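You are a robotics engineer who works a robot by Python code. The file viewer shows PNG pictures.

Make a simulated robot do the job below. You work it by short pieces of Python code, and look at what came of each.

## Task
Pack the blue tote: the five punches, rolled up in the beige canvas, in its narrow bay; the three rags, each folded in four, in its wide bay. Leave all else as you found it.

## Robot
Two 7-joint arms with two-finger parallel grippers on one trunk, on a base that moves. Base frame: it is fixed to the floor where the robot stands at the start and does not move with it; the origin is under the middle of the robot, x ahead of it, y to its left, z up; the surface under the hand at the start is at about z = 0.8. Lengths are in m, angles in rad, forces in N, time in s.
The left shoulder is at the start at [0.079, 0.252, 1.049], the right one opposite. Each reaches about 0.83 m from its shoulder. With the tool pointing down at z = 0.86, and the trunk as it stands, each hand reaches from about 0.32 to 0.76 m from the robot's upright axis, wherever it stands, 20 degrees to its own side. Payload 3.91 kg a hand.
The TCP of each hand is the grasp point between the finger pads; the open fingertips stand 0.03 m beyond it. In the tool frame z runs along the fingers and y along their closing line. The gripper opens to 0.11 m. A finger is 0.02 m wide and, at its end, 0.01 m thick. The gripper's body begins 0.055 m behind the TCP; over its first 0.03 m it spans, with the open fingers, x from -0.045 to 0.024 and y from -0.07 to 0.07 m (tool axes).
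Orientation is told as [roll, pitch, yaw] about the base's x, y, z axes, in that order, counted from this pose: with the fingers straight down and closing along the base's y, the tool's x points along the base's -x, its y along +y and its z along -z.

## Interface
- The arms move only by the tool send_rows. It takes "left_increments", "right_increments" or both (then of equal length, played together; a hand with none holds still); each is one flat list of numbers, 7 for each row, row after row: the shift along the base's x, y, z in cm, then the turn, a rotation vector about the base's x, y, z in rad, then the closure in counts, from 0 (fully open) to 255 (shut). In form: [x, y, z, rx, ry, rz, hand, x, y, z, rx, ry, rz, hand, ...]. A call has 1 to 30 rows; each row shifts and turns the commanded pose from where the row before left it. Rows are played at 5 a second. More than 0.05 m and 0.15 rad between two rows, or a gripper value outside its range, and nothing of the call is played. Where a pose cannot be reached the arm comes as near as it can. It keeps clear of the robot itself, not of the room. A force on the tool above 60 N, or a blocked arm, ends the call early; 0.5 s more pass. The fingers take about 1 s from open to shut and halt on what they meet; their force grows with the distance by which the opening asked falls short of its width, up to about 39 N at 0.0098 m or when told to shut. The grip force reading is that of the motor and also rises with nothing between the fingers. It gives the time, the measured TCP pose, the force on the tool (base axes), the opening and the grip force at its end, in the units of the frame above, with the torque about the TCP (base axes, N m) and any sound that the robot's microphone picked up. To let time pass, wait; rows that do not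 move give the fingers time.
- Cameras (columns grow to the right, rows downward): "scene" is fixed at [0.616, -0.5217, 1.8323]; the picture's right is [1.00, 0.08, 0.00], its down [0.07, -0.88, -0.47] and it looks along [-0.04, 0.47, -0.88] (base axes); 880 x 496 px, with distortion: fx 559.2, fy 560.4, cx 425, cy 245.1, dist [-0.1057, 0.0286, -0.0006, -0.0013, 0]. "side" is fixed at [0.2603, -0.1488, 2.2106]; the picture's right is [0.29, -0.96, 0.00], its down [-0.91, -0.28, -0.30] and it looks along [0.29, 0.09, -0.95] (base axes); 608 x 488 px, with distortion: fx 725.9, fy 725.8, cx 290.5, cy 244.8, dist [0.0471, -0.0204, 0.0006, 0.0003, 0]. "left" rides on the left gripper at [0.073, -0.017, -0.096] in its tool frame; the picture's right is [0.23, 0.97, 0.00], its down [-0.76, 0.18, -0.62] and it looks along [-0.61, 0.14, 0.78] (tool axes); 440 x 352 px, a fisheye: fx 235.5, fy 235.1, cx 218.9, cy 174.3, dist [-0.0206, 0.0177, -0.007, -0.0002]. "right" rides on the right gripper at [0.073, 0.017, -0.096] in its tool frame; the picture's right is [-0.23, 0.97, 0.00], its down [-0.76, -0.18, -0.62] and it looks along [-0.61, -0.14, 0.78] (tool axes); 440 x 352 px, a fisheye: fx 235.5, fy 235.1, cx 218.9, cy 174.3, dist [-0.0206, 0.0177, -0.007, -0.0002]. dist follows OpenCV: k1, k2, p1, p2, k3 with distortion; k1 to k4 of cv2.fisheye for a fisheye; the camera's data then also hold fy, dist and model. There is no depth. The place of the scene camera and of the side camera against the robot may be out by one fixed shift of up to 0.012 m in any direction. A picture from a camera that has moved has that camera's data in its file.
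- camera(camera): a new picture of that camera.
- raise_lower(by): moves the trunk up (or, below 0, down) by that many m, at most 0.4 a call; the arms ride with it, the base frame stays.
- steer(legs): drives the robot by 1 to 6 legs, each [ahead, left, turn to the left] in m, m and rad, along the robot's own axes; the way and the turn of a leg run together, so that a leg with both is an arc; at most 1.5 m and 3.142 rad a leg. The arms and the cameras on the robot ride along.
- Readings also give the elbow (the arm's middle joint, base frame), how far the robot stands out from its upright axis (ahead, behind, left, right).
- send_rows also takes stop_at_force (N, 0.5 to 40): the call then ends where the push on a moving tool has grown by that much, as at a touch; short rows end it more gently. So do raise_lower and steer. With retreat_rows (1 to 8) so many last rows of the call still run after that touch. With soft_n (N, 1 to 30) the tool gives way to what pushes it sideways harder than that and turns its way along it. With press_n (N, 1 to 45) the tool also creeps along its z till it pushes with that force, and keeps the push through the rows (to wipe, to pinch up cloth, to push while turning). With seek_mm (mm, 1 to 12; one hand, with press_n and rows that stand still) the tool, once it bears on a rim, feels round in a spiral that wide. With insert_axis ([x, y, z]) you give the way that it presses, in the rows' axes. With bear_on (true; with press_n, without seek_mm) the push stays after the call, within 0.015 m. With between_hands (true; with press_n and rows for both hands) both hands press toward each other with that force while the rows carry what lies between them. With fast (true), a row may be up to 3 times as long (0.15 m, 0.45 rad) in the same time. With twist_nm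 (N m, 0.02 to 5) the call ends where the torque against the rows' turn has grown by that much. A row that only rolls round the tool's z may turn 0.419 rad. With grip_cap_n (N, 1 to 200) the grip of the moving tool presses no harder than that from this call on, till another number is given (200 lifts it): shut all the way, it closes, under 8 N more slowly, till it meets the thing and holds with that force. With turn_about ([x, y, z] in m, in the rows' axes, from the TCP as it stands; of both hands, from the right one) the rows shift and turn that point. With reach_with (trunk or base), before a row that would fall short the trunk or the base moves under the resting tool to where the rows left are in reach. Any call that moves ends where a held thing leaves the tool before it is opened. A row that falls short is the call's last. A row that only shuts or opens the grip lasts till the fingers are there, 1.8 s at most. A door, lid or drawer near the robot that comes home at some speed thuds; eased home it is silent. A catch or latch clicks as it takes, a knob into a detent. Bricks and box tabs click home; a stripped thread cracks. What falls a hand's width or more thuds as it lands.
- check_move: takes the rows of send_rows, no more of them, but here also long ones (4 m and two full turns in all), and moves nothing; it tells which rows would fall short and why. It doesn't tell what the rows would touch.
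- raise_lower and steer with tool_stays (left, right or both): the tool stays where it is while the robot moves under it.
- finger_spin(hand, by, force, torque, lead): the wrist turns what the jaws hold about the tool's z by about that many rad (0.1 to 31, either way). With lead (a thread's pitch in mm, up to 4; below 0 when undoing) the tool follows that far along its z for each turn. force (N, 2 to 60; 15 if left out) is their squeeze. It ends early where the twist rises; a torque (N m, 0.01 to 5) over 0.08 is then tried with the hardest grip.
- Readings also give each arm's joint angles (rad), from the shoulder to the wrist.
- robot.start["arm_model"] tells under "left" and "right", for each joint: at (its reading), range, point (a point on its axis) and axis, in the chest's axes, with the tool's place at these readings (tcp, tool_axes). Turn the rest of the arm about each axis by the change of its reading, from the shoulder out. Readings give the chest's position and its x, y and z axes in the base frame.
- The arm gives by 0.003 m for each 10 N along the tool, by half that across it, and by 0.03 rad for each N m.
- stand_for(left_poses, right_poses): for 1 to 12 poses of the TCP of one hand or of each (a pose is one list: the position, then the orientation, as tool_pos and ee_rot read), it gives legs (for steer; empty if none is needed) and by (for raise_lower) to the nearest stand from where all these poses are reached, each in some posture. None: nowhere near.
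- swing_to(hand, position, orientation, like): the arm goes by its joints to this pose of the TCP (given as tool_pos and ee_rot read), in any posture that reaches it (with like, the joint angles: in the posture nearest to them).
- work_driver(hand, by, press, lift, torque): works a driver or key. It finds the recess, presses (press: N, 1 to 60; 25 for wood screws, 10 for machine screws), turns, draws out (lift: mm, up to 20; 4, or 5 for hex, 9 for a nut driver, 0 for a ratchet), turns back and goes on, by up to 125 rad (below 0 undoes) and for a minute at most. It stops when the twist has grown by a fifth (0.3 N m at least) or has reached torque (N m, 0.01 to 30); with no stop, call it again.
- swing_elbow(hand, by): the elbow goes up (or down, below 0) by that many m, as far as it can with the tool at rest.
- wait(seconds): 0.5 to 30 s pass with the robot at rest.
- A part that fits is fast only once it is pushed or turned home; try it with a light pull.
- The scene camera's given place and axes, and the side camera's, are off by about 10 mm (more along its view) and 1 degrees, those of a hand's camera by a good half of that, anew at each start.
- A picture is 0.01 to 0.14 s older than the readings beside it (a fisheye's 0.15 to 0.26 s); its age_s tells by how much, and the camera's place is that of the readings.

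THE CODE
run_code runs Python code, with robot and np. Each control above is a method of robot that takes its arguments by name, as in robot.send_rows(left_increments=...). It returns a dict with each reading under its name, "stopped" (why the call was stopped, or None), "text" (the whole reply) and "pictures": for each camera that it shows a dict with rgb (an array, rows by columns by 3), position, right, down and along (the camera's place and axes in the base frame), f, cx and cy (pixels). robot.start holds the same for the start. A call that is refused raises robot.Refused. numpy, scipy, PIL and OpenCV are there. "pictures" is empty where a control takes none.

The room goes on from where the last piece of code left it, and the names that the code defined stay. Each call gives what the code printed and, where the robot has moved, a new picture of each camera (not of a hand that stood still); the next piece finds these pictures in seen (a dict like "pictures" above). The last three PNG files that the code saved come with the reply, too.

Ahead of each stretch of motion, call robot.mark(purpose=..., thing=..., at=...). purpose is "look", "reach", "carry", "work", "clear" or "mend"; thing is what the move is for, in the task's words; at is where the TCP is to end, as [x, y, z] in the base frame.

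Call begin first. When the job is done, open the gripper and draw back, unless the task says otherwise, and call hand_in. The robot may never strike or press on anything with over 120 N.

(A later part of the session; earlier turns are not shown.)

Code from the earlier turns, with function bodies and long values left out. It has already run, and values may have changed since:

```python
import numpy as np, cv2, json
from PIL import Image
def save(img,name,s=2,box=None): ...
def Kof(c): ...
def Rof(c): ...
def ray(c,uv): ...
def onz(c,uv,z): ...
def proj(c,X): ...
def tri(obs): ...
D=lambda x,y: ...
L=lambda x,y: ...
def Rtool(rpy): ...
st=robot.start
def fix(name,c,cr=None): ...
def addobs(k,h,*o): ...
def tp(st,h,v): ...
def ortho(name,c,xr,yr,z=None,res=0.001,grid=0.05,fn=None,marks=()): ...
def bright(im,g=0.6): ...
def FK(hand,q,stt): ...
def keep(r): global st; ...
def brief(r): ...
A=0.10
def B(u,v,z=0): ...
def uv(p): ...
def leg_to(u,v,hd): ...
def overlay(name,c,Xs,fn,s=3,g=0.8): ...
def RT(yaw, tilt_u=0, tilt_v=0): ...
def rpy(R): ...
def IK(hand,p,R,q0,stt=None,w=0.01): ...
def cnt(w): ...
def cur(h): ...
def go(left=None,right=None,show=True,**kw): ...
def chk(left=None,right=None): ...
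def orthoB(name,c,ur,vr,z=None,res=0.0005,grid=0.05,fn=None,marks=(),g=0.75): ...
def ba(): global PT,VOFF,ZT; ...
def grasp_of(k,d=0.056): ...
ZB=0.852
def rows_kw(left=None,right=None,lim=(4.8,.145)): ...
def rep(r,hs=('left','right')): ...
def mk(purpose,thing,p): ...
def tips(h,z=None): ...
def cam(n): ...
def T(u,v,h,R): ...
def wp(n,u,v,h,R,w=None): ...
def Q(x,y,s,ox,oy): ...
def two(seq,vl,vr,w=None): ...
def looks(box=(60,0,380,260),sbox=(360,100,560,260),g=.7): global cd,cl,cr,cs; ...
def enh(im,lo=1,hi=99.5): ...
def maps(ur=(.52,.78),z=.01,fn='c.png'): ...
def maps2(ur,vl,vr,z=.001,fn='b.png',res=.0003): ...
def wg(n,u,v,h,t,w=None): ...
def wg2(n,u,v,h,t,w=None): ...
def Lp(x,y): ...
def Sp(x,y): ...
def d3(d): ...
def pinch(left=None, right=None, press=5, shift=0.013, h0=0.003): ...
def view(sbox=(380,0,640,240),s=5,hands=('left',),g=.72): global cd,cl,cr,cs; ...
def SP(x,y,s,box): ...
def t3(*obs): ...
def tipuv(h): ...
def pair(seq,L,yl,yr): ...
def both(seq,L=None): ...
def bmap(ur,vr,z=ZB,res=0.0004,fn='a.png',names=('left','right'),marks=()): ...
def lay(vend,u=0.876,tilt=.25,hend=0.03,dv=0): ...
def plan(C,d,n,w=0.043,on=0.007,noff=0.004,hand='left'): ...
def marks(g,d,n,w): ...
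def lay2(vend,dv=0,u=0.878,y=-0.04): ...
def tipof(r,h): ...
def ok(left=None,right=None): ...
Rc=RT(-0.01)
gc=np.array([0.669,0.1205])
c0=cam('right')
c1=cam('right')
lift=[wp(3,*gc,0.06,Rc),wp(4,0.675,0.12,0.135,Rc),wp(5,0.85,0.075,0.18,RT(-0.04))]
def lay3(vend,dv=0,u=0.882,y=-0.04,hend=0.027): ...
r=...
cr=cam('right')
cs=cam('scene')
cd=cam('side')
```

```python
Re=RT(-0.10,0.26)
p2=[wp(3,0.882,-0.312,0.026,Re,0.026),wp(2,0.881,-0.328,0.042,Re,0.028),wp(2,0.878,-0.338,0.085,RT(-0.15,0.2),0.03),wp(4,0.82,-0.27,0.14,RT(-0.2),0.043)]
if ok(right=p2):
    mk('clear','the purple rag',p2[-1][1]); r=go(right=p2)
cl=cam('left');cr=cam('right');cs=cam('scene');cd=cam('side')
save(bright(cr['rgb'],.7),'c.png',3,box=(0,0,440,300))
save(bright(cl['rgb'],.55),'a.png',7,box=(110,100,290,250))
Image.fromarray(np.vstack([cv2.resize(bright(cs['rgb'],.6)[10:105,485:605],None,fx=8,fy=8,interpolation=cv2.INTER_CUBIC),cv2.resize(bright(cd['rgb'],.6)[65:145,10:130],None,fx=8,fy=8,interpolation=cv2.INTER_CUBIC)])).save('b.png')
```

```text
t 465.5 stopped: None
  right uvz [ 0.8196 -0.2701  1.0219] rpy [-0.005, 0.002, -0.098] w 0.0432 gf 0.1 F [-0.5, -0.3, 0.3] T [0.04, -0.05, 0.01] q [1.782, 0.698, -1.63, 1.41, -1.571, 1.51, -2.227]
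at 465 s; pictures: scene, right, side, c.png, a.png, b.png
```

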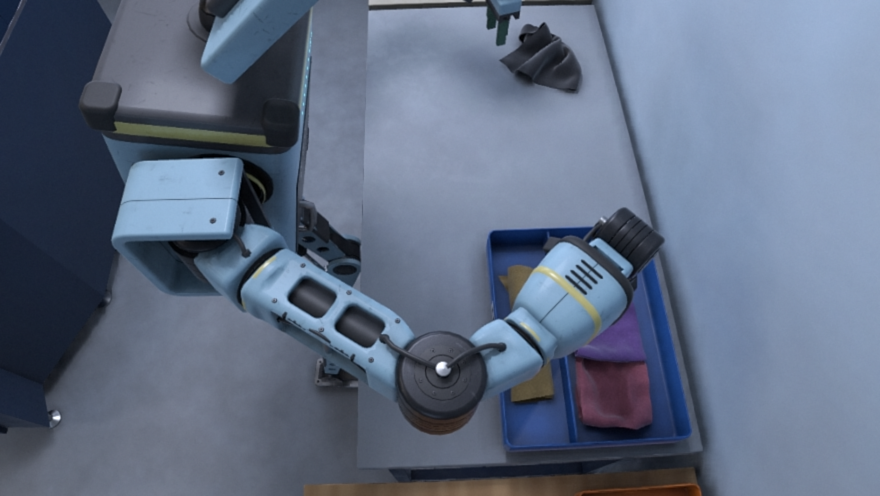

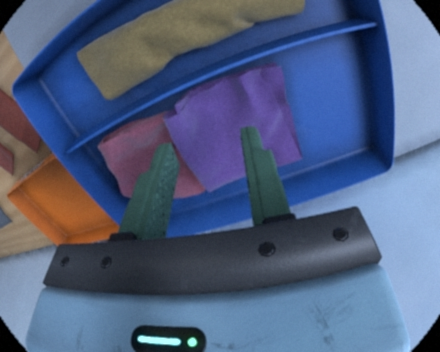

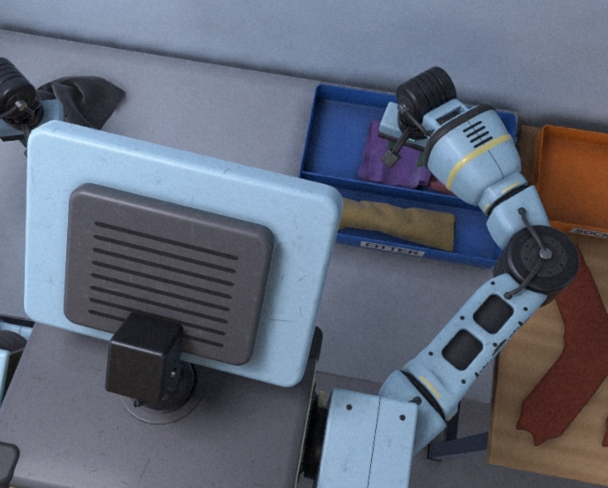

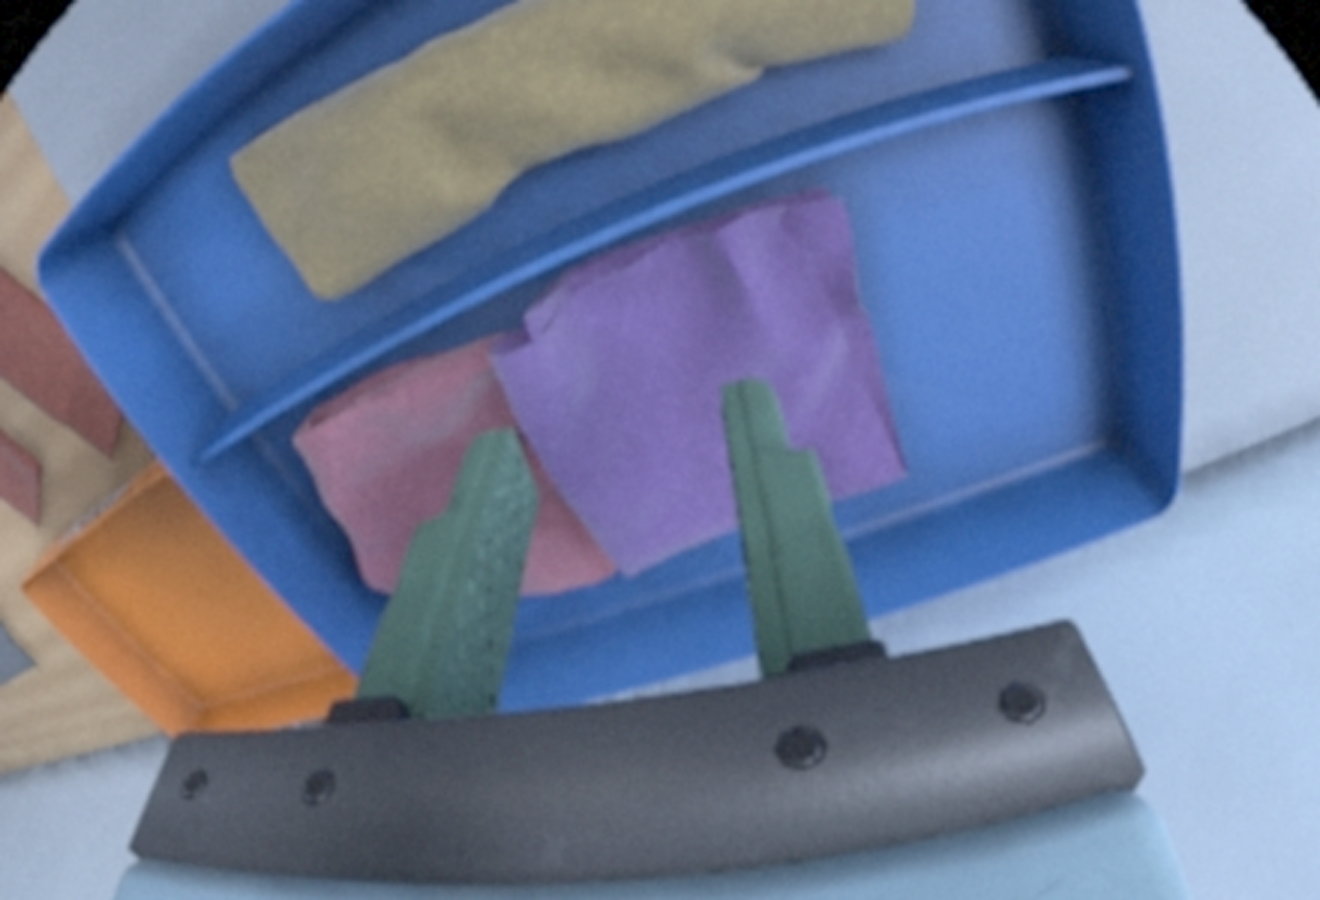

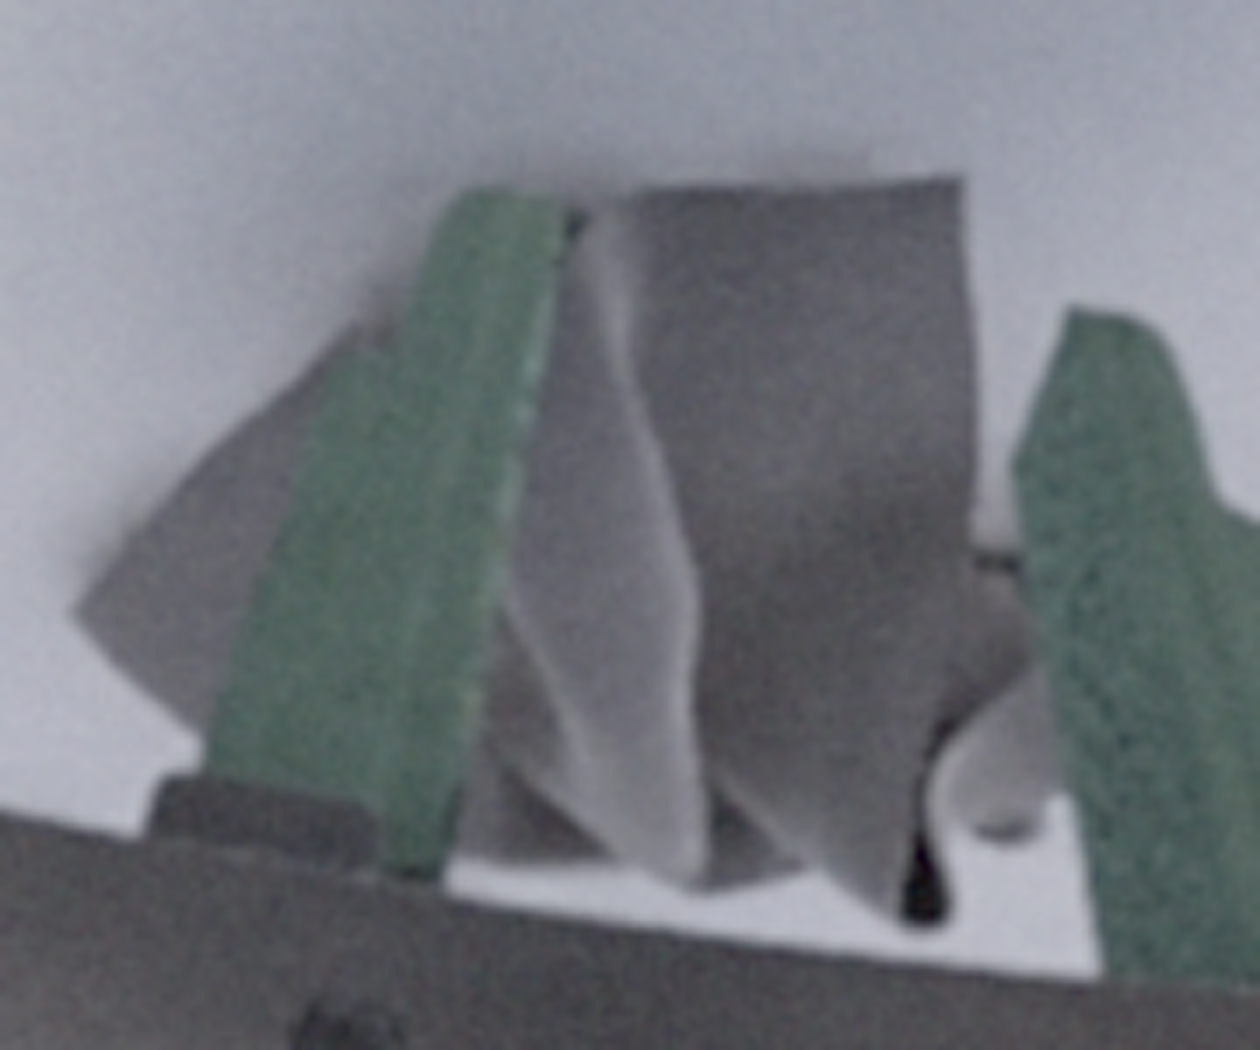

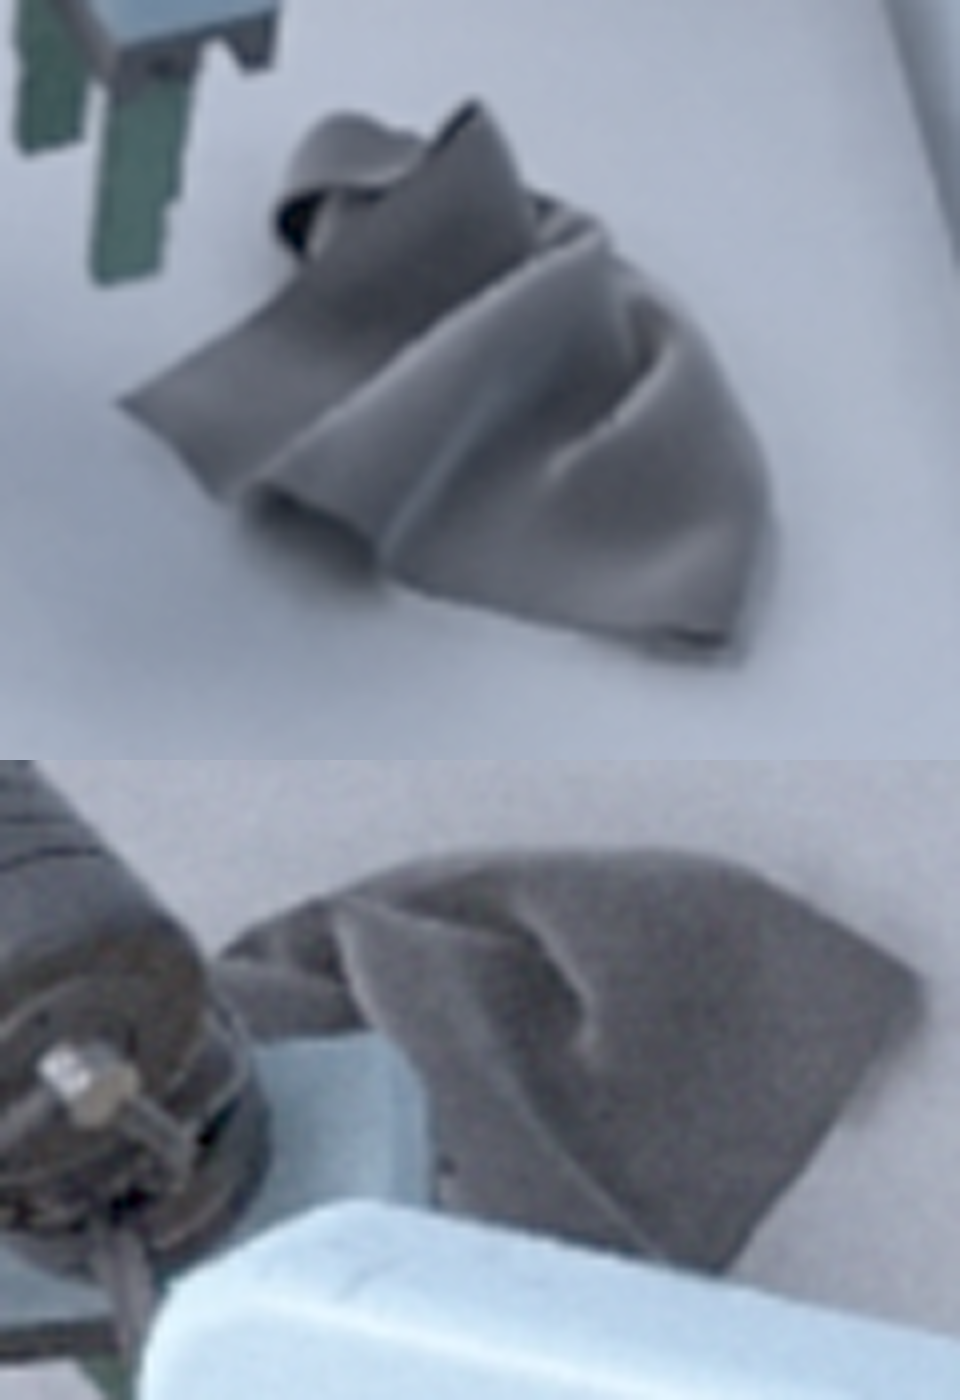

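```python
c=fix('left',cl)
G1=uv(onz(c,SP(962,178,7,(110,100)),ZB))[:2]; Gb=uv(onz(c,SP(640,190,7,(110,100)),ZB))[:2]
gP,RP,dP,nP,yP=plan(G1,Gb-G1,(1,1),noff=0.005); print(G1,Gb,gP,dP,yP)
mk('reach','the grey rag',T(*gP,0.003,RP))
r=keep(robot.steer(legs=[leg_to(0.266,0.075,A)])); print(r['stopped'],uv(np.r_[st['robot x, y, heading'][:2],0]),st['robot x, y, heading'])
l=[wp(5,*gP,0.045,RP,0.043)]
if ok(l): r=go(l)
cl=cam('left')
save(bright(cl['rgb'],.6),'a.png',3,box=(0,0,440,270))
orthoB('left',cl,(0.70,0.86),(0.33,0.51),z=ZB,res=0.0002,grid=0.02,fn='b.png',marks=marks(gP,dP,nP,.043),g=.55);
```

```text
[0.7458 0.4287] [0.7747 0.3834] [0.7653 0.4074] [ 0.5386 -0.8426] 0.5687398780773594
None [0.2647 0.0756 0.    ] [0.2558, 0.1016, 0.102]
t 468.1 stopped: None
  left uvz [0.7654 0.4052 0.9277] rpy [0.004, -0.004, 0.666] w 0.0452 gf 0.2 F [-0.5, 0.4, 0.3] T [-0.06, -0.07, 0.0] q [1.913, 0.822, -2.121, 1.552, -1.477, 1.114, -1.89]
at 468 s; pictures: scene, right, left, side, a.png, b.png
```

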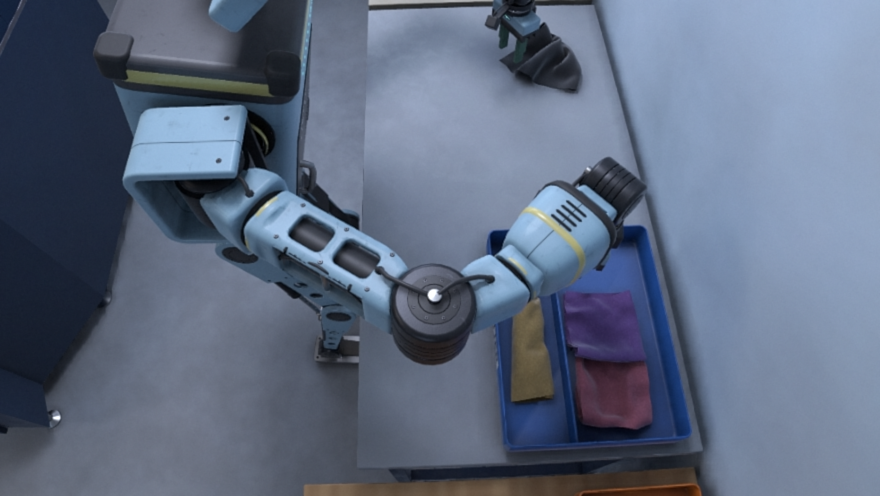

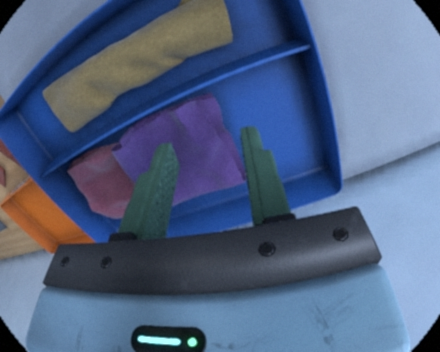

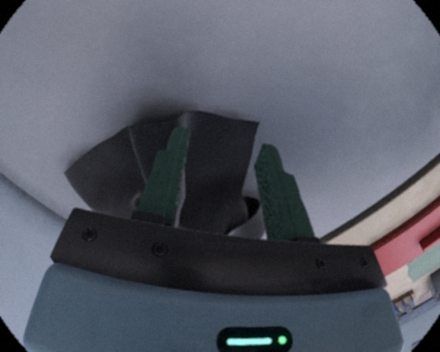

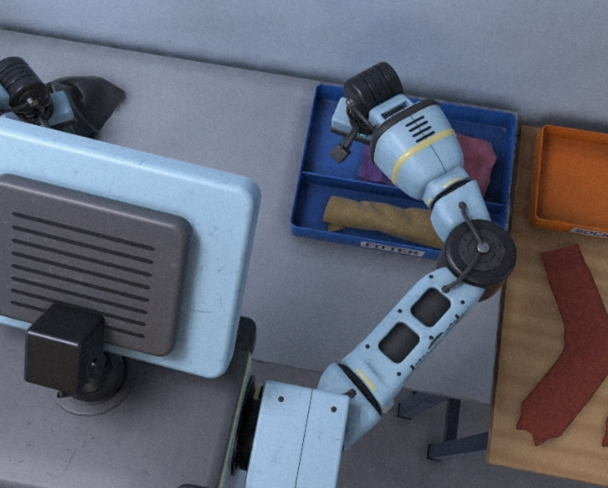

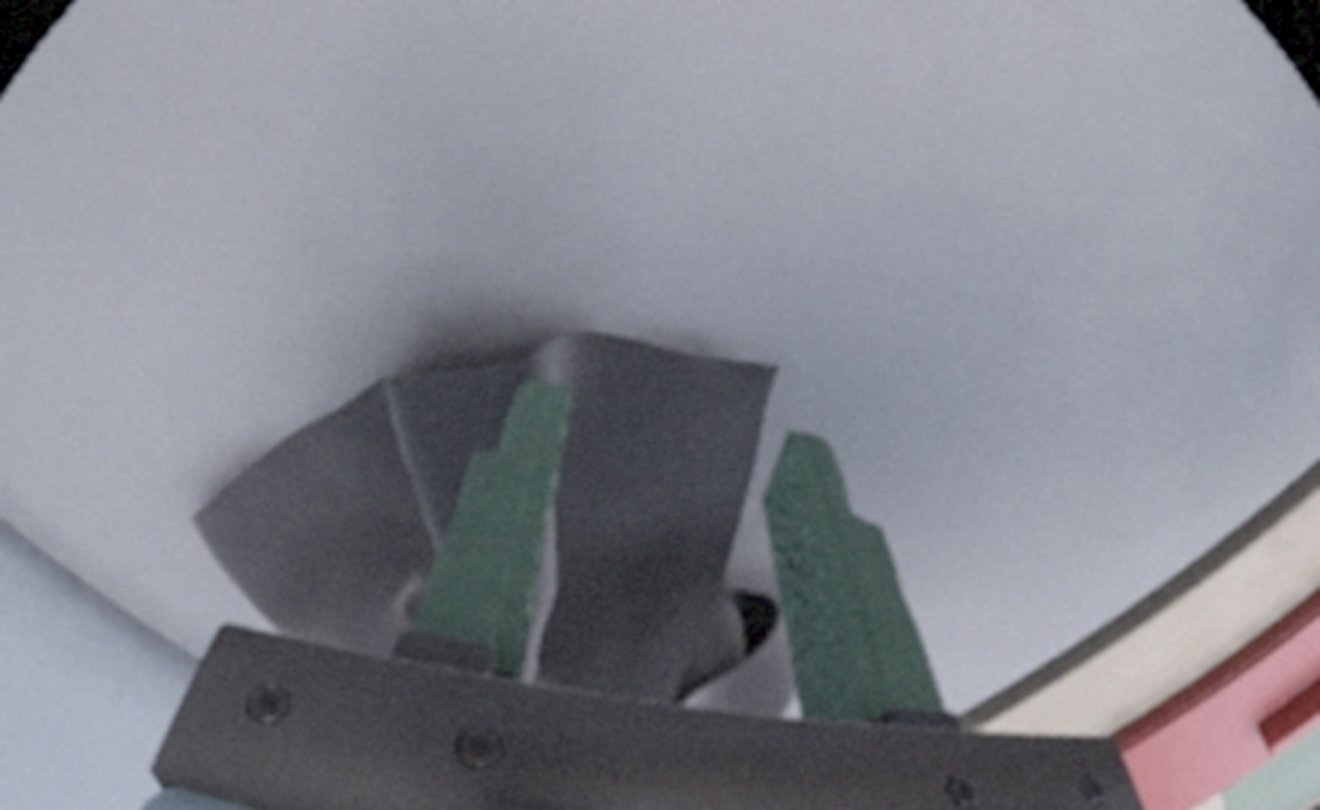

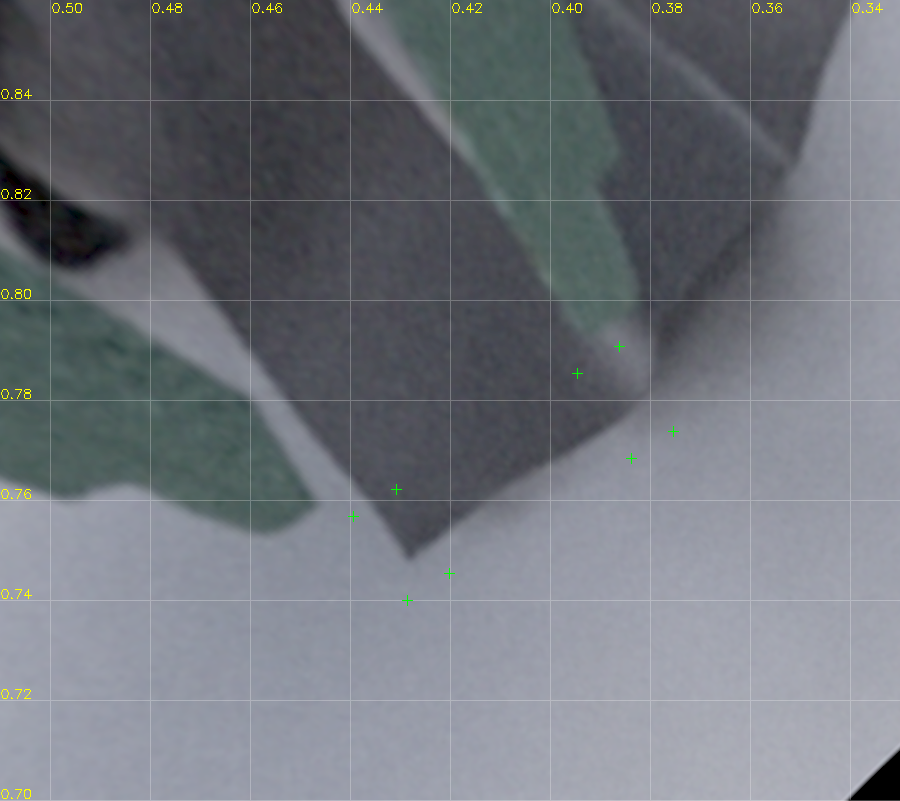

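```python
gP,RP,dP,nP,yP=plan((0.748,0.4285),(0.57,-0.82),(1,1),noff=0.005); print(gP,yP)
r=go(left=[wp(3,*gP,0.002,RP,0.043)],show=False)
r=go(left=[(3,None,None,None)],press_n=7,show=False)
r=go(left=[(4,cur('left')[0]+0.012*d3(dP),None,0.0),(2,None,None,None)],press_n=7)
save(bright(cam('left')['rgb'],.6),'b.png',3,box=(0,0,440,270))
if r['left_width']>0.001:
    p=tipuv('left')
    l=[wp(2,p[0]-.004,p[1],0.04,RP),wp(4,0.735,0.37,0.16,RT(0.45)),wp(5,0.70,0.21,0.25,RT(0.1))]
    r_=[wp(6,0.78,-0.10,0.14,RT(-0.2)),wp(5,0.74,-0.02,0.14,RT(-0.2))]
    if ok(l,r_):
        mk('work','the grey rag',l[-1][1]); r=go(l,r_)
cl=cam('left');cr=cam('right');cs=cam('scene');cd=cam('side')
save(np.vstack([bright(cl['rgb'],.6)[:230],bright(cr['rgb'],.6)[:260]]),'a.png',2.6)
```

```text
[0.7684 0.408 ] 0.6074445979876479
t 476.4 stopped: None
  left uvz [0.7758 0.3985 0.8832] rpy [-0.005, 0.004, 0.715] w 0.0031 gf 5.4 F [-0.2, 1.5, 8.1] T [-0.04, -0.1, 0.02] q [1.815, 0.75, -2.131, 1.436, -1.466, 1.028, -1.876]
t 479.6 stopped: None
  left uvz [0.6998 0.2098 1.1284] rpy [0.002, 0.0, 0.192] w 0.0029 gf 4.1 F [0.1, 0.3, -0.4] T [-0.04, 0.03, 0.0] q [2.241, 0.557, -1.899, 1.833, -1.223, 1.407, -1.866]
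  right uvz [ 0.7409 -0.0205  1.0219] rpy [-0.005, 0.006, -0.098] w 0.0432 gf 0.1 F [-0.5, 0.5, 0.1] T [-0.06, -0.04, 0.01] q [1.766, 0.452, -1.616, 1.637, -1.593, 1.522, -1.756]
at 480 s; pictures: scene, right, left, side, b.png, a.png
```

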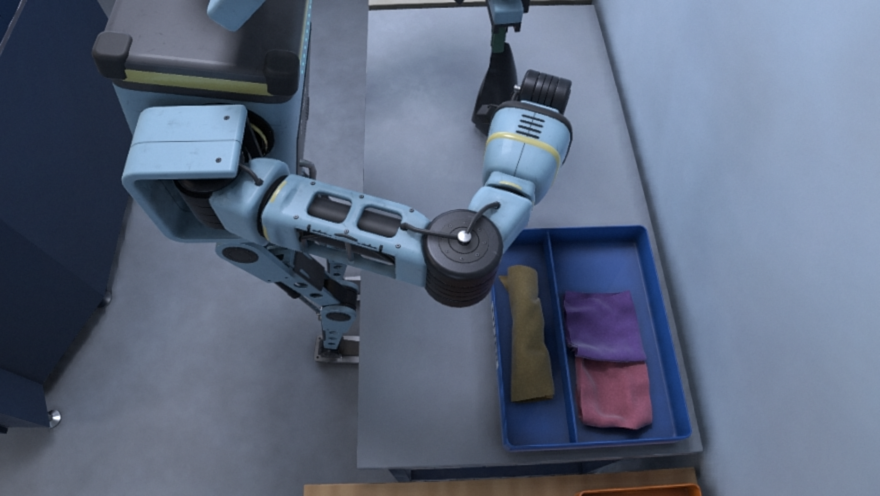

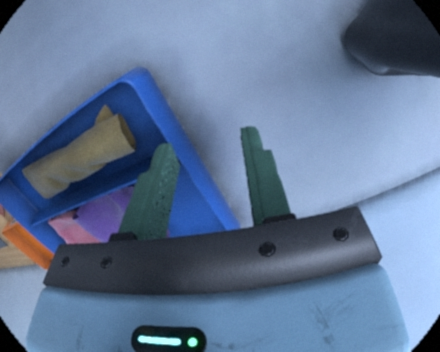

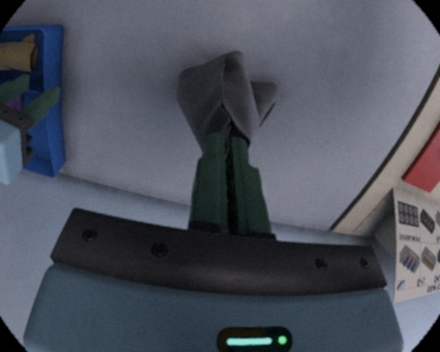

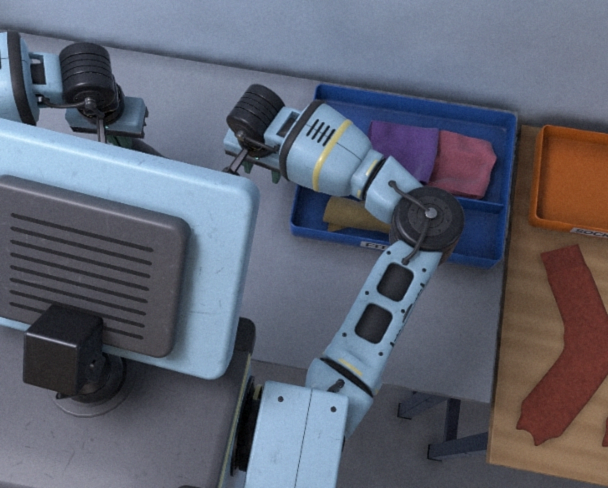

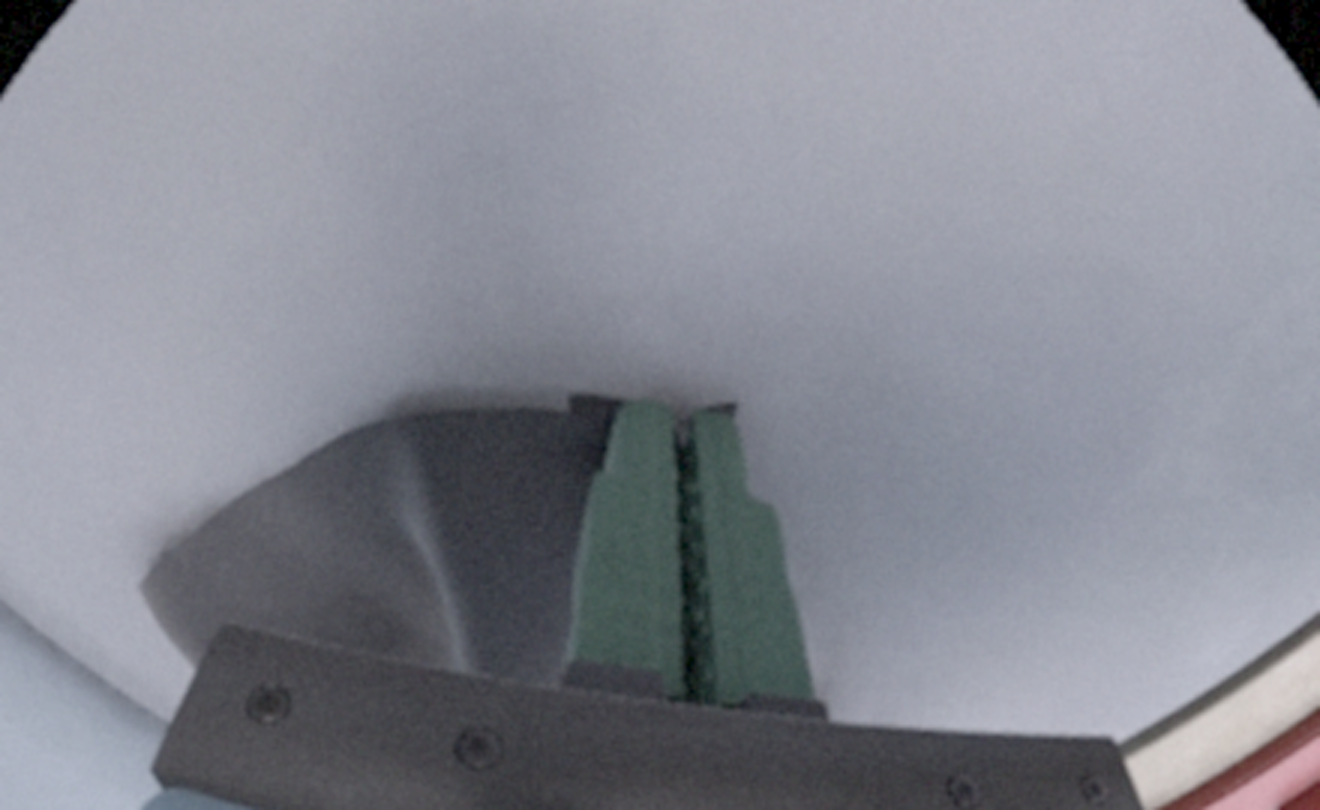

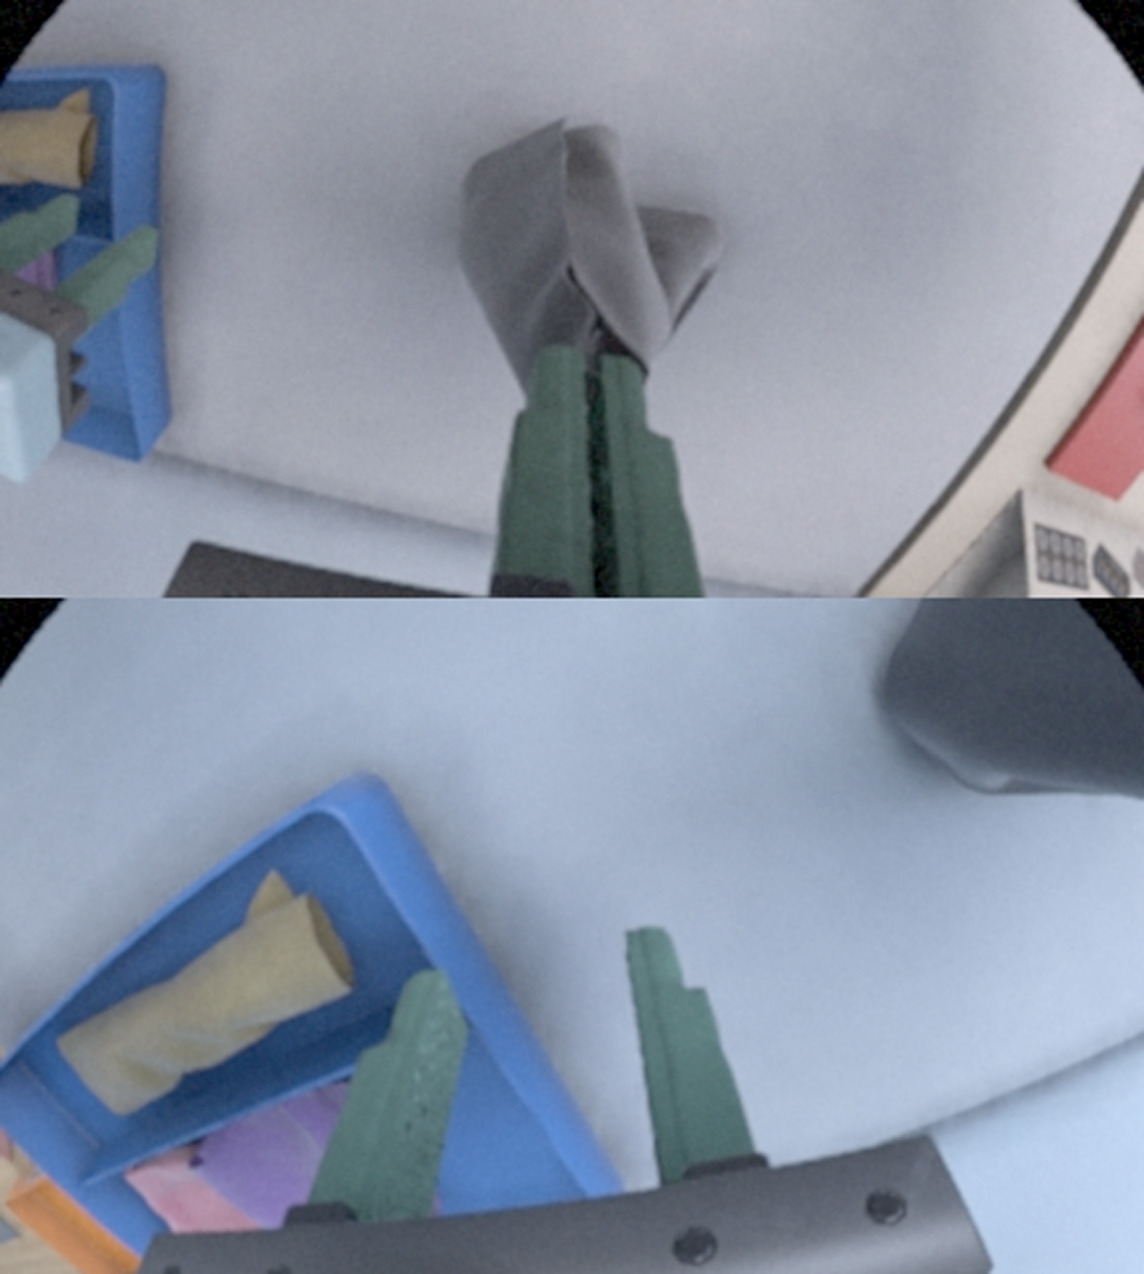

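```python
save(bright(cl['rgb'],.6),'a.png',9,box=(165,30,295,160))
save(bright(cs['rgb'],.45),'b.png',10,box=(455,30,535,145))
c=fix('left',cl); tl=tipuv('left')
for h in (0,0.02,0.04,0.06):
    q=uv(onz(c,SP(563,120,2.6,(0,0)),ZB+h))-[0,0,ZB]; print(h,q,np.linalg.norm(q-tl).round(3))
for px in [(465,180),(720,225),(612,130)]: print(uv(onz(c,SP(*px,2.6,(0,0)),ZB+0.01)))
```

```text
0 [0.6719 0.1929 0.    ] 0.249
0.02 [0.6694 0.1923 0.02  ] 0.229
0.04 [0.6669 0.1918 0.04  ] 0.21
0.06 [0.6645 0.1912 0.06  ] 0.191
[0.7222 0.1477 0.862 ]
[0.7013 0.3039 0.862 ]
[0.6677 0.2212 0.862 ]
at 480 s; pictures: a.png, b.png
```

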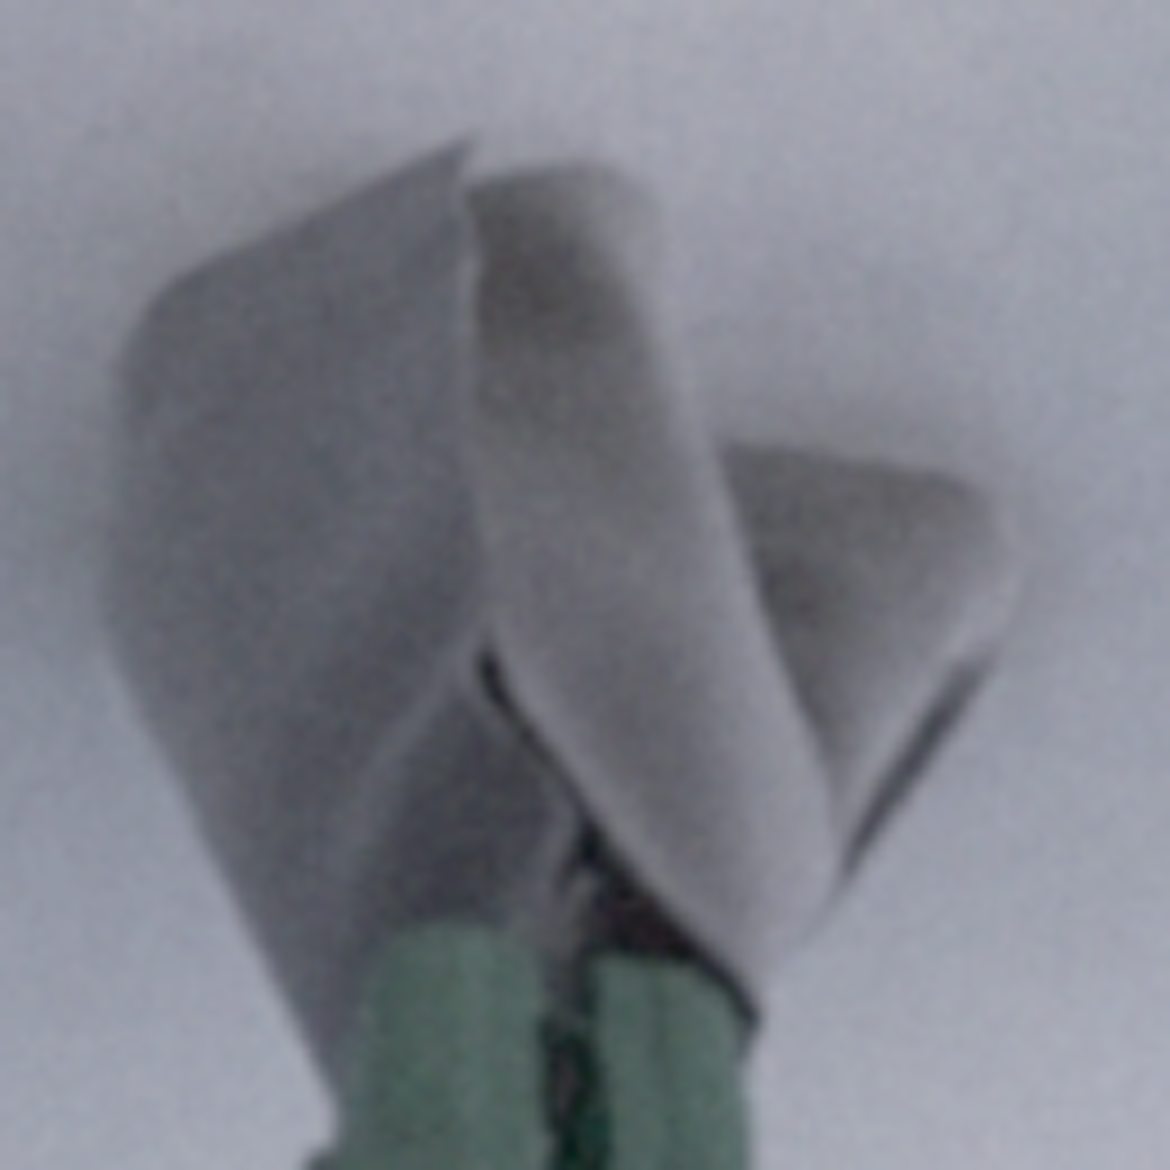

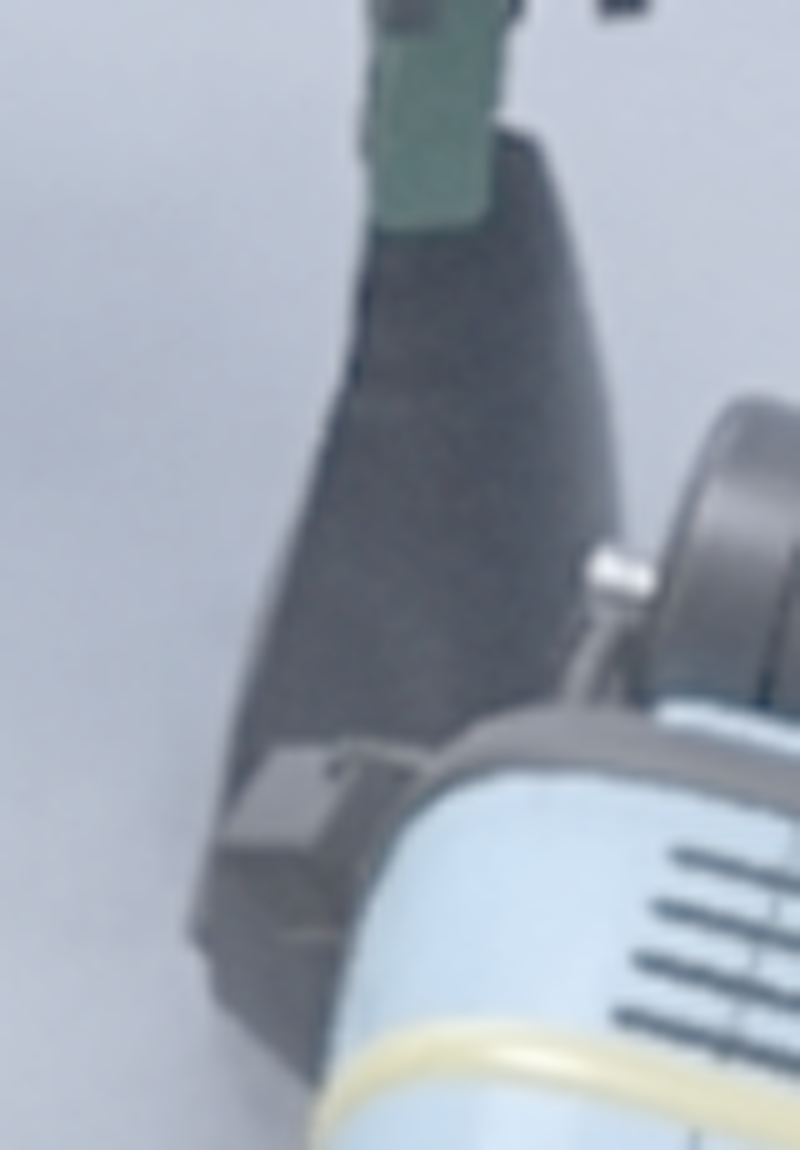

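```python
l=[wp(4,0.70,0.175,0.385,RT(0.1)),wp(2,0.70,0.17,0.385,RT(0.1))]
if ok(l):
    mk('work','the grey rag',l[-1][1]); r=go(l)
cl=cam('left');cr=cam('right');cs=cam('scene');cd=cam('side')
save(bright(cl['rgb'],.6),'a.png',8,box=(155,20,305,160))
save(bright(cs['rgb'],.45),'b.png',7,box=(450,0,560,165))
save(bright(cr['rgb'],.5),'c.png',6,box=(280,0,440,150))
```

```text
t 483.4 stopped: None
  left uvz [0.6999 0.1693 1.2665] rpy [0.0, -0.002, 0.203] w 0.0029 gf 4.0 F [0.2, 0.3, -0.5] T [-0.04, 0.04, 0.01] q [2.407, 0.414, -1.749, 1.58, -1.014, 1.648, -1.904]
at 484 s; pictures: scene, left, side, a.png, b.png, c.png
```

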